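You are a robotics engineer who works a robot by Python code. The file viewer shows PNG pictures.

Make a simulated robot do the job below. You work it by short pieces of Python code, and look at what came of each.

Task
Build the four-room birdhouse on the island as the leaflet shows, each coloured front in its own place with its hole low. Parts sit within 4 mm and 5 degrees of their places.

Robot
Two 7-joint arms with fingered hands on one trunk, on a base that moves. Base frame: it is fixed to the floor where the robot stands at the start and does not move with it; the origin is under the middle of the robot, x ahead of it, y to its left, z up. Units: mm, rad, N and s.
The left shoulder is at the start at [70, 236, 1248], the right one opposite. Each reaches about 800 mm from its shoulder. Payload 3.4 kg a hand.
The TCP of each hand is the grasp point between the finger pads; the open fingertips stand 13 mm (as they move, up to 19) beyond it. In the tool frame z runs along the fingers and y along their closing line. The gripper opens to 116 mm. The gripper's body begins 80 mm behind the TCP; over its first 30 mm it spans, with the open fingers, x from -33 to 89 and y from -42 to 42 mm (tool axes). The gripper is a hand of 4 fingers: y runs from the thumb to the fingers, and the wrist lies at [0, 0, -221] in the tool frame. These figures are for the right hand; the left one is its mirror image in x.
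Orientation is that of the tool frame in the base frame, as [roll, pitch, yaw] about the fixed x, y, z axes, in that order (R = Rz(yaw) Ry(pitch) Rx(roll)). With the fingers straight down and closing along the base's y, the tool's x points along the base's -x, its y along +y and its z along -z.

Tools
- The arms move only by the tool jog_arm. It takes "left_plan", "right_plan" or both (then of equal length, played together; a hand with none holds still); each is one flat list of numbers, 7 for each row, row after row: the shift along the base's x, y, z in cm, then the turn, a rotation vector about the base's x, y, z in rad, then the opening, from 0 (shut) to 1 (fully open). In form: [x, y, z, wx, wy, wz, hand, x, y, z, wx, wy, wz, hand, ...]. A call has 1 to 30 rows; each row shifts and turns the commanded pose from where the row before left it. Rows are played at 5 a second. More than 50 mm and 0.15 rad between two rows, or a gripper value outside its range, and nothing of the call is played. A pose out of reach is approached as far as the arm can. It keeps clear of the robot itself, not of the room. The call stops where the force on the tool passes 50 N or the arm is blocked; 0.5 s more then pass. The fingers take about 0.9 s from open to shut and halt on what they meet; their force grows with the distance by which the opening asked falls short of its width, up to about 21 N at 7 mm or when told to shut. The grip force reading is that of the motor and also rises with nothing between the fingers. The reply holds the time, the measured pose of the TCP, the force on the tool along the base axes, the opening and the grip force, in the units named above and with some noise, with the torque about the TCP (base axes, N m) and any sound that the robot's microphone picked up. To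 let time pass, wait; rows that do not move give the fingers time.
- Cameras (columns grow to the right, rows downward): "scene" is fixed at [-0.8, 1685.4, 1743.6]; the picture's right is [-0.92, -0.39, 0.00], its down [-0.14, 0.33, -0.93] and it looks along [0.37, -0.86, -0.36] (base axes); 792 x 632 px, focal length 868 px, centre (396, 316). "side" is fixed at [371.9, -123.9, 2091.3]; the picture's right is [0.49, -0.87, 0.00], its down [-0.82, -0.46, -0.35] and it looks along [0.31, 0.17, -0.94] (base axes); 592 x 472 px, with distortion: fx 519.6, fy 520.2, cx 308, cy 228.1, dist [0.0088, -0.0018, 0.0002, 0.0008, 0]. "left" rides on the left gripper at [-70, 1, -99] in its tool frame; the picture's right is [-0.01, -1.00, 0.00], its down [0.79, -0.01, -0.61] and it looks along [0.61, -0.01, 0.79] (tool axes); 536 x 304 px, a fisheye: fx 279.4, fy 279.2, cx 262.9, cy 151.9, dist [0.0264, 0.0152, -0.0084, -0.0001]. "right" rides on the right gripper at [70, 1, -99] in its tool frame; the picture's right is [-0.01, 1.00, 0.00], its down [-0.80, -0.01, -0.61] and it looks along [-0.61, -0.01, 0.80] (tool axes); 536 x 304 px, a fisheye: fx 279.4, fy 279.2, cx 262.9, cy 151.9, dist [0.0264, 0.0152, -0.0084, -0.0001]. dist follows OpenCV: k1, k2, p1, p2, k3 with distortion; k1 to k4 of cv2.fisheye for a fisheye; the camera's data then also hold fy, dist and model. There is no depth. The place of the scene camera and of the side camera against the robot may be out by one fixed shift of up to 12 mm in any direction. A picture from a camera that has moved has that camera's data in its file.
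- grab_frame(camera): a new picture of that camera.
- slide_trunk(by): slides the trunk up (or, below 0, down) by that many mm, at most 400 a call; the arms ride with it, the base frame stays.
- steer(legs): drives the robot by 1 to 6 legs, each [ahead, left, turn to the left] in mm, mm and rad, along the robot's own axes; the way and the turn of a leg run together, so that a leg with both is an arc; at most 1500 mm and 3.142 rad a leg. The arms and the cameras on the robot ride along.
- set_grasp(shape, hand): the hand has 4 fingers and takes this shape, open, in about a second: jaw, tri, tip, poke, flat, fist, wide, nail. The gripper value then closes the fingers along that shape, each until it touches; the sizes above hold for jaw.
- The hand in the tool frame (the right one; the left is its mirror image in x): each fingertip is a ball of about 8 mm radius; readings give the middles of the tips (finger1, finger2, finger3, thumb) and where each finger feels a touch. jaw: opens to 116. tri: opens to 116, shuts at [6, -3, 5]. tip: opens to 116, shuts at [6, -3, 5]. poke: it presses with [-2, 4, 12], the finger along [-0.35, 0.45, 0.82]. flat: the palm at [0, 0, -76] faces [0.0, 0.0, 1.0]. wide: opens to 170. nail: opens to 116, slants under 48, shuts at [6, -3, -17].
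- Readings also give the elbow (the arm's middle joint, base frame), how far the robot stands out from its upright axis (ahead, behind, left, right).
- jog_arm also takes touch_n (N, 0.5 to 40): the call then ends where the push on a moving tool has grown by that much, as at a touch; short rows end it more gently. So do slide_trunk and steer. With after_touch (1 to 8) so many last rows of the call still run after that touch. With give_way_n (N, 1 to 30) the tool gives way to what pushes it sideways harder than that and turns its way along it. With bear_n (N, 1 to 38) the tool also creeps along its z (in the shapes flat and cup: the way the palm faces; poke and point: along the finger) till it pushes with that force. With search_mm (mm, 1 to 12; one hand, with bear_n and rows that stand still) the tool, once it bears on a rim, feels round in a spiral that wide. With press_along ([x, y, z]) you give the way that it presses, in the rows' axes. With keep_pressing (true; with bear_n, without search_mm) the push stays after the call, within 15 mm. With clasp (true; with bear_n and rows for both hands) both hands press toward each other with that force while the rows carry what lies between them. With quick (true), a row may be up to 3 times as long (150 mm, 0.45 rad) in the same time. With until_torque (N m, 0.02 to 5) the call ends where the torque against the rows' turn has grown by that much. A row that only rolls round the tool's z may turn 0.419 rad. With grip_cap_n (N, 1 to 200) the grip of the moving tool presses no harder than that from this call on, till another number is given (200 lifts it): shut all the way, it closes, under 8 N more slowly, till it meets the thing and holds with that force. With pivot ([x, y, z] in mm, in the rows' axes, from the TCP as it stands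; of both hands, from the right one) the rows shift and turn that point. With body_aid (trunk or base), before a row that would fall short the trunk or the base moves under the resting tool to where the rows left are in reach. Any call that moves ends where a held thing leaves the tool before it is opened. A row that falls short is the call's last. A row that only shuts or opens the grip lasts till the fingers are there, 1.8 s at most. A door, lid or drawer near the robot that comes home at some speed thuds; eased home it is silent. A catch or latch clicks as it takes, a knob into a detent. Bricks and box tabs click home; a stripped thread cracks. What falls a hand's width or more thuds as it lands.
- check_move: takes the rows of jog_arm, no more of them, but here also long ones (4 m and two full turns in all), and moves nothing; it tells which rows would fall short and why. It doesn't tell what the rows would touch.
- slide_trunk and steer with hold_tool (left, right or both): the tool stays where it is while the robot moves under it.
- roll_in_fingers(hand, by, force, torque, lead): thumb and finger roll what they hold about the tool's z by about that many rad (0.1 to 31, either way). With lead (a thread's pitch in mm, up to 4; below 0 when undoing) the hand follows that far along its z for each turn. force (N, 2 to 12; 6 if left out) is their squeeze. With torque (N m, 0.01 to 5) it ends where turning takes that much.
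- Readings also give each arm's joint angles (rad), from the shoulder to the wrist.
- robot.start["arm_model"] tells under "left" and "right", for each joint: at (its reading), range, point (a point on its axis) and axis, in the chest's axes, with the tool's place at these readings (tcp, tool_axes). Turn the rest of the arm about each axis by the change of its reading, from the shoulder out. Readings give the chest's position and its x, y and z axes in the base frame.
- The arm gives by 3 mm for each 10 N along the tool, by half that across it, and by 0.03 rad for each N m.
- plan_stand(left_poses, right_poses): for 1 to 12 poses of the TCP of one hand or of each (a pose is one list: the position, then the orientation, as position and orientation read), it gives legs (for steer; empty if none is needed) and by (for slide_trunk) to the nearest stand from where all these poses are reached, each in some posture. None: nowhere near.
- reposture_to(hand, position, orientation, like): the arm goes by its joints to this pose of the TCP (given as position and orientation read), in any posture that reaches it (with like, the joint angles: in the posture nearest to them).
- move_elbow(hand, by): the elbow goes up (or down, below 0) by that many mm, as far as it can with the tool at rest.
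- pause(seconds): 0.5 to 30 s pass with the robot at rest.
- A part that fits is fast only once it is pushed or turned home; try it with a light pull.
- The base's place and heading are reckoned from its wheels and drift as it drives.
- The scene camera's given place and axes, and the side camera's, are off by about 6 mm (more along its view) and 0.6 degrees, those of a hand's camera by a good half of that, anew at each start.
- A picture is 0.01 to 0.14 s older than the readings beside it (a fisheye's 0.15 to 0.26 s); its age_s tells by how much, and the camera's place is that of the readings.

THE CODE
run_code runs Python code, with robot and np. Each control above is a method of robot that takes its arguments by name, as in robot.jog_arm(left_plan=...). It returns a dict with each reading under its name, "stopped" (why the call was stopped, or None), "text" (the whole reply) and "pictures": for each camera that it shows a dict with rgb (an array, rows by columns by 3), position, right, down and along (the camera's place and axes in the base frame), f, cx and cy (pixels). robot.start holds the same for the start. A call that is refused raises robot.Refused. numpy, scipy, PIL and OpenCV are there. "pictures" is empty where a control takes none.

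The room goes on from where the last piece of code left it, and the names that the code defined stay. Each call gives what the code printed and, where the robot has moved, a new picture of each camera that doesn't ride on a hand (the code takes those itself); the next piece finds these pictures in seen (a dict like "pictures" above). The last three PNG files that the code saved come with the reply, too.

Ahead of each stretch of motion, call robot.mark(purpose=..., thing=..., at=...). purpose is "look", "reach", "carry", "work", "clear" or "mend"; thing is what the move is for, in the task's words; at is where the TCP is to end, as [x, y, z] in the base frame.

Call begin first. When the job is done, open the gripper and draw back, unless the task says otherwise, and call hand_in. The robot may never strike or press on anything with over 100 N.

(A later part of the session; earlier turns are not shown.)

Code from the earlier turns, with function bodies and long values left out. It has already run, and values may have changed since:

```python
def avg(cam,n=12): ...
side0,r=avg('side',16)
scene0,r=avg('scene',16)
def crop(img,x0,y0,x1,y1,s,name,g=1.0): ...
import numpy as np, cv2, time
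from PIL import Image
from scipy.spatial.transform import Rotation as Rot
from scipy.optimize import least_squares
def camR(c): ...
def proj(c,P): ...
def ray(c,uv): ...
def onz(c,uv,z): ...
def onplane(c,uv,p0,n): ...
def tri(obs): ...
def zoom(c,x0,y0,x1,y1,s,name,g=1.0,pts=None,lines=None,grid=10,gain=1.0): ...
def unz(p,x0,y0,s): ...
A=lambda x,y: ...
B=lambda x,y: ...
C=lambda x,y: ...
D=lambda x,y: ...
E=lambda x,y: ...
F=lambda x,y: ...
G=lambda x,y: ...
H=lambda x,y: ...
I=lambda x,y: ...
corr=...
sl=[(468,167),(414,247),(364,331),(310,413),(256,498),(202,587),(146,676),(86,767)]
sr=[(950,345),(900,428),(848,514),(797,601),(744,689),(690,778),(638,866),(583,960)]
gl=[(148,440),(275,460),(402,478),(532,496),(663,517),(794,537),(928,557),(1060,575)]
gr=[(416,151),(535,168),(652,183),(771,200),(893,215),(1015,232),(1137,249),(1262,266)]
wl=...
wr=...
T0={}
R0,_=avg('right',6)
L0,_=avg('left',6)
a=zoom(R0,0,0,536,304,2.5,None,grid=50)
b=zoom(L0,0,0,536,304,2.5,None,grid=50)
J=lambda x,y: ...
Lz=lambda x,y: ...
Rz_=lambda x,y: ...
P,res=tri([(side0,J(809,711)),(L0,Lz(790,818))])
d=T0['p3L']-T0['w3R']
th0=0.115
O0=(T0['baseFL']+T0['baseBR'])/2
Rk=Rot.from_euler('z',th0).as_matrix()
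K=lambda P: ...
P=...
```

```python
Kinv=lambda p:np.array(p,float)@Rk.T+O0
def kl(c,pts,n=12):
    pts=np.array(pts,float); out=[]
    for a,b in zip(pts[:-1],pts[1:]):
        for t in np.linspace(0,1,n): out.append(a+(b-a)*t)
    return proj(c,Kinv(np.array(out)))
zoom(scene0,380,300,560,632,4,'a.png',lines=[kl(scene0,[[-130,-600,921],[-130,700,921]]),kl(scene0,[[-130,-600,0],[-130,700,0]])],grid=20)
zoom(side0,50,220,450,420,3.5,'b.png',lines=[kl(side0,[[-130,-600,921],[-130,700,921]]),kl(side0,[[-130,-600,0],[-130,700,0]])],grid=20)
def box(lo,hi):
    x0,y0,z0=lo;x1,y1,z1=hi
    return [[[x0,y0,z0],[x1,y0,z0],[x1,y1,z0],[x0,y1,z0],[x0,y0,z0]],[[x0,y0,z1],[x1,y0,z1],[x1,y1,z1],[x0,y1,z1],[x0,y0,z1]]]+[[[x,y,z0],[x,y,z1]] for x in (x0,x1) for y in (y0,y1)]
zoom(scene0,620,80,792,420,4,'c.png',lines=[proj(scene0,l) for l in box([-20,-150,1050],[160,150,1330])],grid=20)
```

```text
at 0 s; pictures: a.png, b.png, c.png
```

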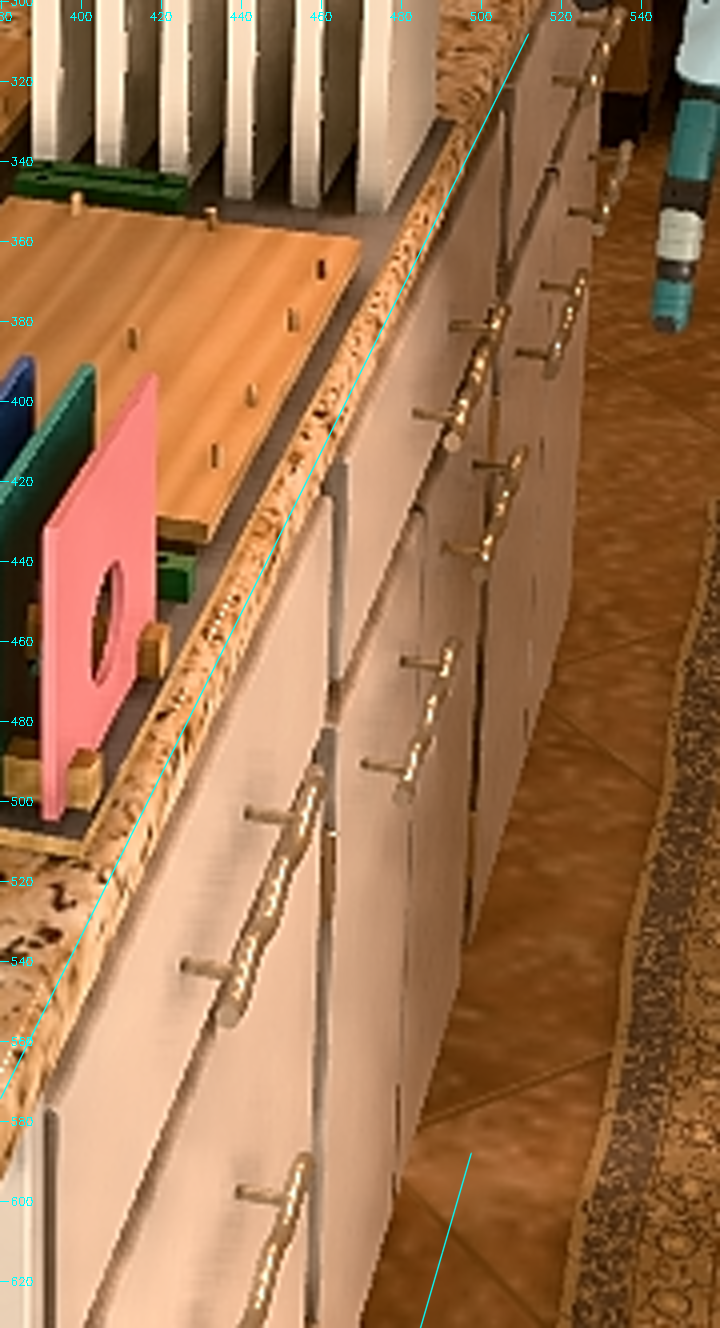

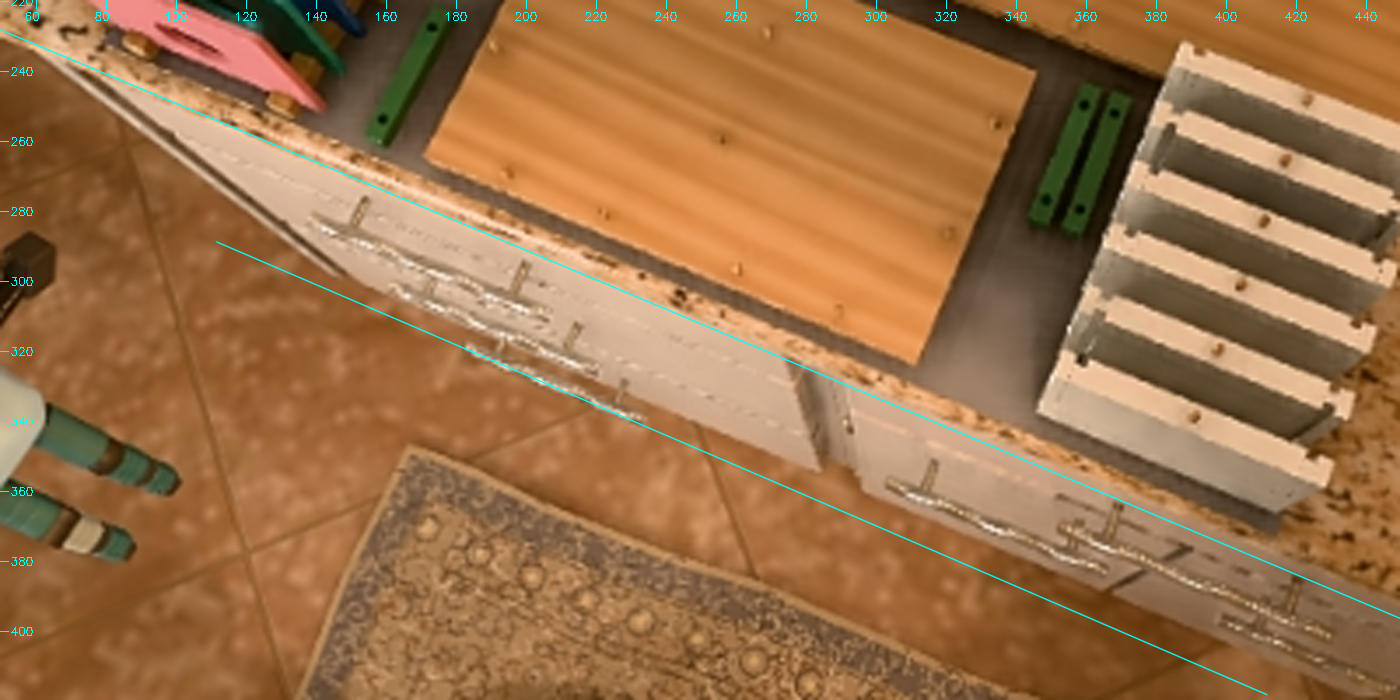

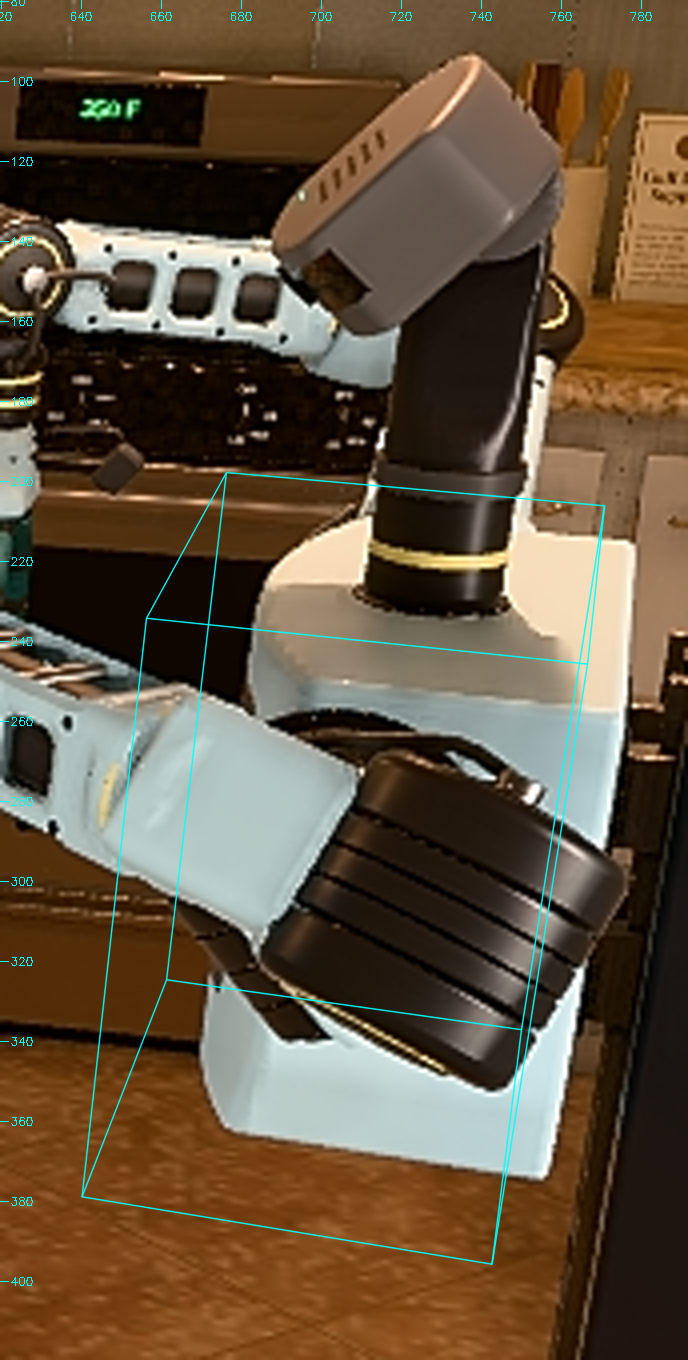

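```python
a=lambda x,y:unz((x,y),50,220,3.5); b=lambda x,y:unz((x,y),380,300,4)
for s_,c_ in [(a(312,216),b(228,1015)),(a(548,316),b(316,770)),(a(366,198),b(183,965)),(a(598,371),b(304,1158)),(a(888,483),b(404,795)),(a(1060,525),b(454,440))]:
    P,res=tri([(side0,s_),(scene0,c_)]); print(K(P),res)
hu=-150
print(K(onplane(side0,[a(466,347),a(646,418)],Kinv([hu,0,0]),Rk[:,0])))
src2=r'''
AM=robot.start['arm_model']
def fk(hand,q,full=False):
    m=AM[hand]; R=np.eye(3); t=np.zeros(3); pts=[]
    for i in range(7):
        p=np.array(m['point'][i]); ax=np.array(m['axis'][i]); ax=ax/np.linalg.norm(ax)
        pts.append(R@p+t)
        Ri=Rot.from_rotvec(ax*(q[i]-m['at'][i])).as_matrix()
        t=R@(p-Ri@p)+t; R=R@Ri
    P=R@np.array(m['tcp'])+t; Rt=R@np.array(m['tool_axes']).T
    return (P,Rt,pts) if full else (P,Rt)
def ik(hand,P,R,q0):
    m=AM[hand]; rg=np.array(m['range']); q0=np.clip(q0,rg[:,0]+1e-3,rg[:,1]-1e-3)
    def f(q):
        p,r=fk(hand,q); return np.r_[(p-P),200*Rot.from_matrix(r@R.T).as_rotvec(),0.5*(q-q0)]
    s=least_squares(f,q0,bounds=(rg[:,0],rg[:,1])); return s.x,np.linalg.norm(s.fun[:6])
def toolR(hand,az,lean=None):
    # az: azimuth of the side on which the hand camera sits; fingers down; lean: extra rotation vector
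    a=az if hand=='right' else az+np.pi
    x=np.array([np.cos(a),np.sin(a),0]); z=np.array([0,0,-1.]); R=np.stack([x,np.cross(z,x),z],1)
    if lean is not None: R=Rot.from_rotvec(lean).as_matrix()@R
    return R
'''
open('lib2.py','w').write(src2); exec(src2)
for h in ('left','right'):
    p=np.array(AM[h]['point']); print(h,np.linalg.norm(p[3]-p[1]),np.linalg.norm(p[5]-p[3]))
    q=np.array(AM[h]['at']); q[3]=0.035; P,R,pts=fk(h,q,True); print(np.linalg.norm(pts[5]-pts[1]))
```

```text
[-147.72  297.36  764.06] [array([-0.22,  0.63]), array([-0.91, -0.22])]
[-146.17   98.37  772.31] [array([ 0.08, -0.24]), array([0.31, 0.07])]
[-119.11  266.71  764.3 ] [array([-0.1 ,  0.32]), array([-0.45, -0.12])]
[-145.76  100.15  532.6 ] [array([ 0.  , -0.01]), array([0.02, 0.  ])]
[-143.25 -167.97  591.93] [array([-0.05,  0.19]), array([-0.22, -0.04])]
[-141.16 -300.33  763.5 ] [array([-0.1,  0.4]), array([-0.4 , -0.07])]
[[-150.    290.29  273.25]
 [-150.     80.84  341.66]]
left 275.0569759159 304.91182331946396
578.0367444735516
right 275.05579433998474 304.90721539511
578.0348805321431
at 0 s; pictures: none, as the robot has not moved
```

```python
for i in range(3):
    p=robot.grab_frame(camera='right')['pictures']['right']; print(p['position'],p['along'].round(4).tolist())
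tgt=Kinv([-412,0,0]); d=tgt[:2]; thh=0.114
al=Rot.from_euler('z',-thh/2).as_matrix()[:2,:2]@d/np.sinc(thh/2/np.pi)
print(al)
robot.mark(purpose='reach',thing='first side wall (stand at the island)',at=[float(x) for x in Kinv([-99,-334,1180])])
r=robot.steer(legs=[[float(al[0]),float(al[1]),thh]])
print(r['text'])
```

```text
[ 243.9 -330.9 1278.2] [0.607, -0.0067, -0.7947]
[ 243.9 -330.9 1278.2] [0.607, -0.0067, -0.7947]
[ 243.9 -330.9 1278.2] [0.607, -0.0067, -0.7947]
[234.    93.73]
clock: 2.3
left_position: [458.8, 450.7, 1139.2]
left_orientation: [3.141, -0.004, -3.028]
left_force: [0.4, 0.0, 0.3]
left_wrist_torque: [-0.04, 0.03, 0.0]
left_gripper_width: 115.7
left_grip_force: 0.0
left_shape: jaw
left_fingertips: [[-19.0, 65.7, 5.3], [18.9, 66.1, 5.2], [19.2, -66.6, 4.5], [-19.1, -65.8, 4.7]]
left_joint angles: [0.801, 1.969, -0.375, 2.498, -1.037, 1.616, -0.859]
left_elbow: [193.7, 598.8, 1337.3]
right_position: [579.5, -185.6, 1178.5]
right_orientation: [3.141, -0.004, -3.029]
right_force: [0.0, 0.8, 0.4]
right_wrist_torque: [0.0, 0.03, 0.04]
right_gripper_width: 115.8
right_grip_force: 0.1
right_shape: jaw
right_fingertips: [[19.0, 66.4, 4.4], [-18.8, 65.7, 5.3], [-18.7, -66.3, 5.8], [19.3, -65.9, 5.0]]
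right_joint angles: [0.407, 1.925, 0.031, 2.246, -1.026, 1.702, 2.217]
right_elbow: [343.3, -374.4, 1348.1]
trunk travel left (down, up): [-755.0, 185.0]
robot x, y, heading: [227.3, 107.2, 0.112]
stands out: [365.0, 263.0, 569.0, 567.0]
chest position: [232.2, 108.4, 1248.7]
chest axes: [[0.9935, 0.1137, -0.0021], [-0.1137, 0.9935, -0.0004], [0.0021, 0.0006, 1.0]]
at 2 s; pictures: scene, side
```

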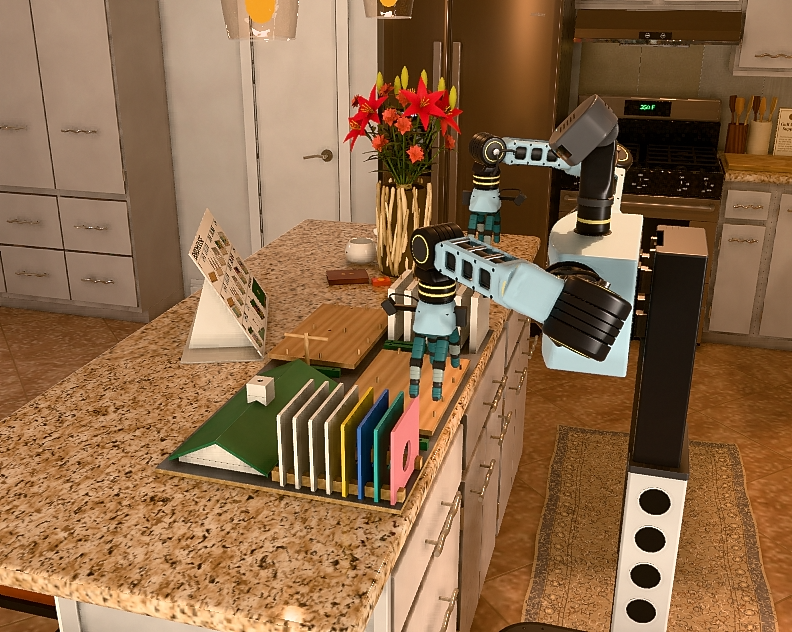

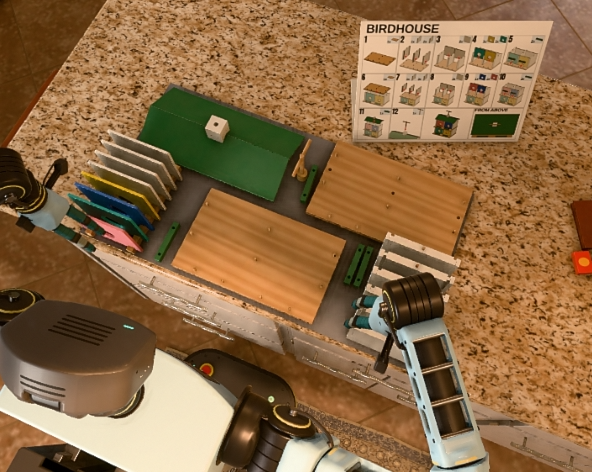

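```python
last=r
R1,_=avg('right',4); L1,_=avg('left',4)
WU=[-93.3,-53.4,-13.6,26.8,66.5,105.5]; PU=[-97.7,-69.1,-40.7,-12.2,16.4,44.8,73.3,101.9]
def model0():
    Ls=[]
    Ls+=box([-105,-175,939],[105,175,947])[1:2]
    for u in WU: Ls+=box([u-8,-415,929],[u+8,-255,1067])[1:2]
    Ls+=box([WU[0]-8,-415,929],[WU[0]+8,-255,1067])
    for u in PU: Ls+=box([u-3,259,929],[u+3,409,1067])[1:2]
    for v in (-163,0,163):
        for u in (-20,60): Ls.append([[u,v,947],[u,v,959]])
    for v in (-117,-47,47,117): Ls.append([[-93.5,v,947],[-93.5,v,959]])
    Ls+=box([133,-410,945],[343,-60,953])[1:2]
    return Ls
zoom(R1,0,0,536,304,2.7,'a.png',lines=[kl(R1,l) for l in model0()],grid=50)
zoom(L1,0,0,536,304,2.7,'b.png',lines=[kl(L1,l) for l in model0()],grid=50)
a=robot.grab_frame(camera='right')['pictures']['right']['rgb'].astype(float); b=robot.grab_frame(camera='right')['pictures']['right']['rgb'].astype(float)
print((a-b).std(), R1['position'],R1['along'],R1['right'])
```

```text
1.4309786033084593 [ 511.1 -194.1 1279. ] [ 0.6   0.06 -0.8 ] [-0.1   0.99  0.  ]
at 2 s; pictures: a.png, b.png
```

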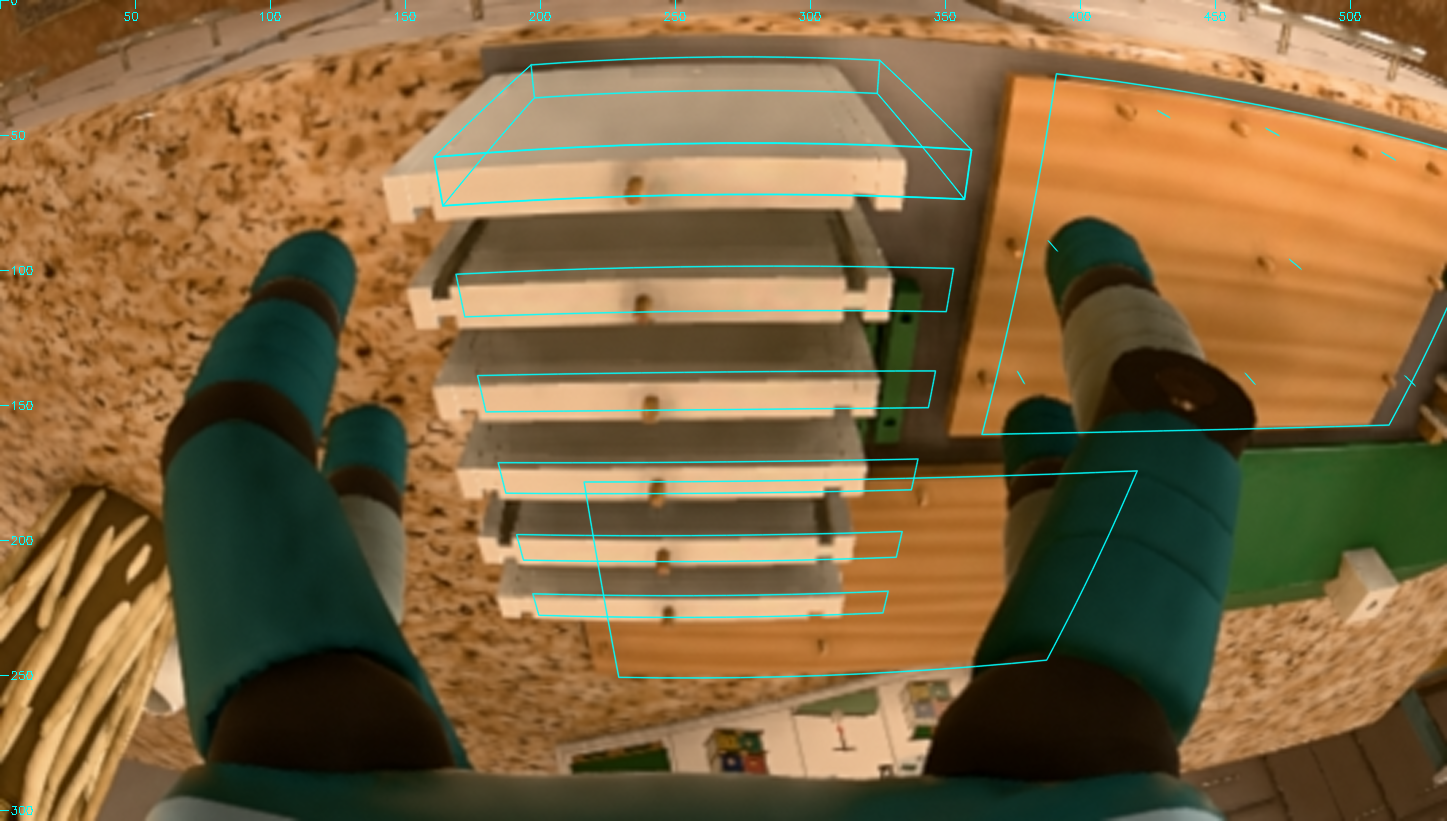

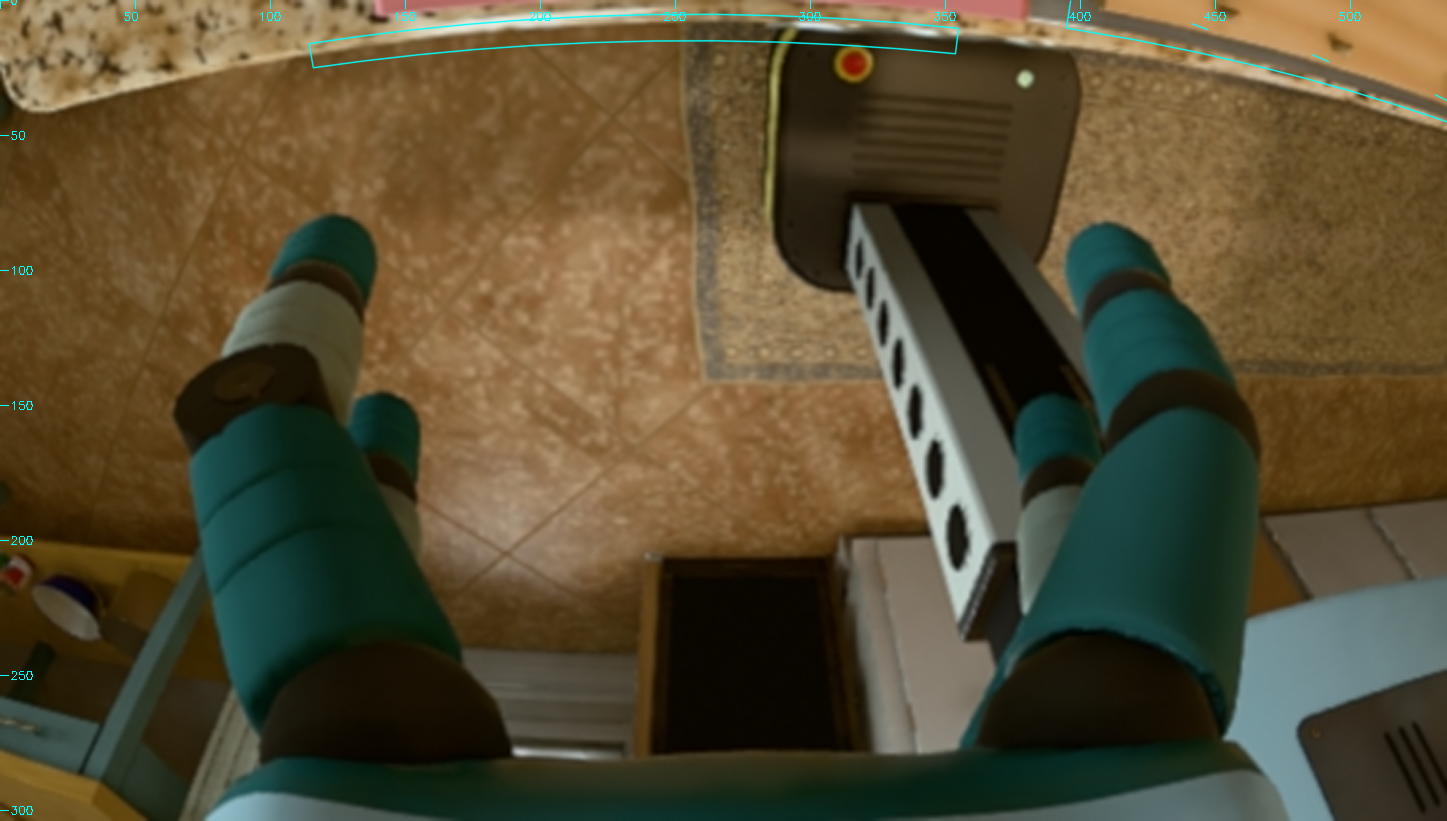

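```python
np.set_printoptions(precision=3)
for i in range(4):
    r=robot.pause(seconds=0.5)
    p=robot.grab_frame(camera='right')['pictures']['right']
    print(r['right_position'],r['right_orientation'],r['right_force'],r['robot x, y, heading'],r['chest position'],p['position'],p['along'].round(4).tolist(),p['right'].round(4).tolist())
print(r['text'])
print(robot.grab_frame(camera='right')['taken'])
```

```text
[579.0, -186.8, 1180.7] [3.141, -0.002, -3.029] [-0.4, 0.5, 0.2] [227.3, 107.2, 0.112] [230.6, 107.2, 1248.1] [ 509.4 -193.2 1280. ] [0.6018, 0.0633, -0.7962] [-0.1045, 0.9945, 0.0001]
[578.7, -186.9, 1180.7] [3.141, -0.002, -3.029] [-0.3, -0.6, -0.6] [227.3, 107.2, 0.112] [230.3, 107.1, 1248.1] [ 509.  -193.3 1280.1] [0.6019, 0.0633, -0.7961] [-0.1045, 0.9945, 0.0001]
[578.8, -186.9, 1180.8] [3.141, -0.002, -3.029] [0.3, -1.2, 0.4] [227.3, 107.2, 0.112] [230.4, 107.1, 1248.1] [ 509.1 -193.3 1280.1] [0.602, 0.0633, -0.796] [-0.1045, 0.9945, -0.0]
[578.8, -186.9, 1180.7] [3.141, -0.002, -3.029] [-0.2, -0.2, -0.9] [227.3, 107.2, 0.112] [230.4, 107.1, 1248.1] [ 509.1 -193.3 1280.1] [0.602, 0.0633, -0.7961] [-0.1045, 0.9945, -0.0]
clock: 4.4
left_position: [457.6, 449.7, 1140.7]
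left_orientation: [3.141, -0.002, -3.026]
left_force: [-0.1, -0.2, 0.1]
left_mean force: [0.17, -0.28, -0.29]
left_wrist_torque: [0.02, 0.04, -0.01]
left_gripper_width: 115.7
left_grip_force: 0.0
left_shape: jaw
left_fingertips: [[-19.0, 65.7, 5.3], [18.9, 66.1, 5.2], [19.2, -66.6, 4.5], [-19.1, -65.8, 4.7]]
left_joint angles: [0.801, 1.969, -0.375, 2.498, -1.037, 1.616, -0.859]
left_elbow: [193.7, 598.8, 1337.3]
right_position: [578.8, -186.9, 1180.7]
right_orientation: [3.141, -0.002, -3.029]
right_force: [-0.2, -0.2, -0.9]
right_mean force: [0.14, 0.12, -0.31]
right_wrist_torque: [0.02, 0.01, 0.0]
right_gripper_width: 115.8
right_grip_force: 0.0
right_shape: jaw
right_fingertips: [[19.0, 66.4, 4.4], [-18.8, 65.7, 5.3], [-18.7, -66.3, 5.8], [19.3, -65.9, 5.0]]
right_joint angles: [0.408, 1.925, 0.031, 2.248, -1.026, 1.702, 2.217]
right_elbow: [343.3, -374.4, 1348.1]
trunk travel left (down, up): [-755.0, 185.0]
robot x, y, heading: [227.3, 107.2, 0.112]
stands out: [363.0, 263.0, 568.0, 568.0]
chest position: [230.4, 107.1, 1248.1]
chest axes: [[0.9935, 0.1137, -0.001], [-0.1137, 0.9935, 0.0], [0.001, 0.0001, 1.0]]
at 4 s; pictures: scene, side
```

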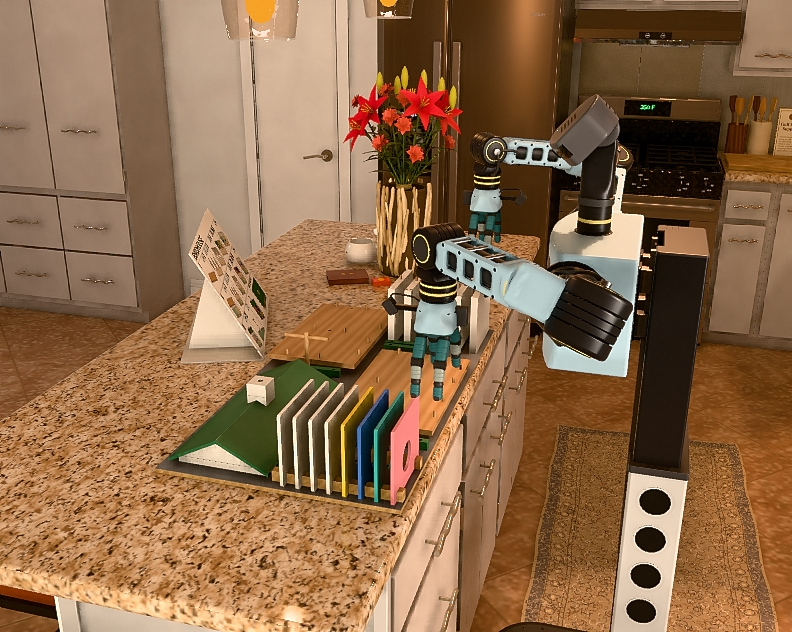

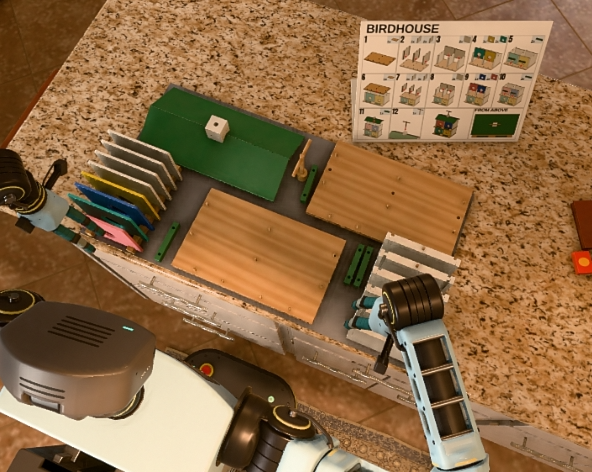

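```python
last=r
R1,_=avg('right',4); L1,_=avg('left',4); side1,_=avg('side',4); scene1,_=avg('scene',4)
zoom(R1,135,15,345,135,7,'a.png')
zoom(R1,340,15,536,175,7,'b.png')
zoom(R1,150,125,350,255,7,'c.png')
```

```text
at 4 s; pictures: a.png, b.png, c.png
```

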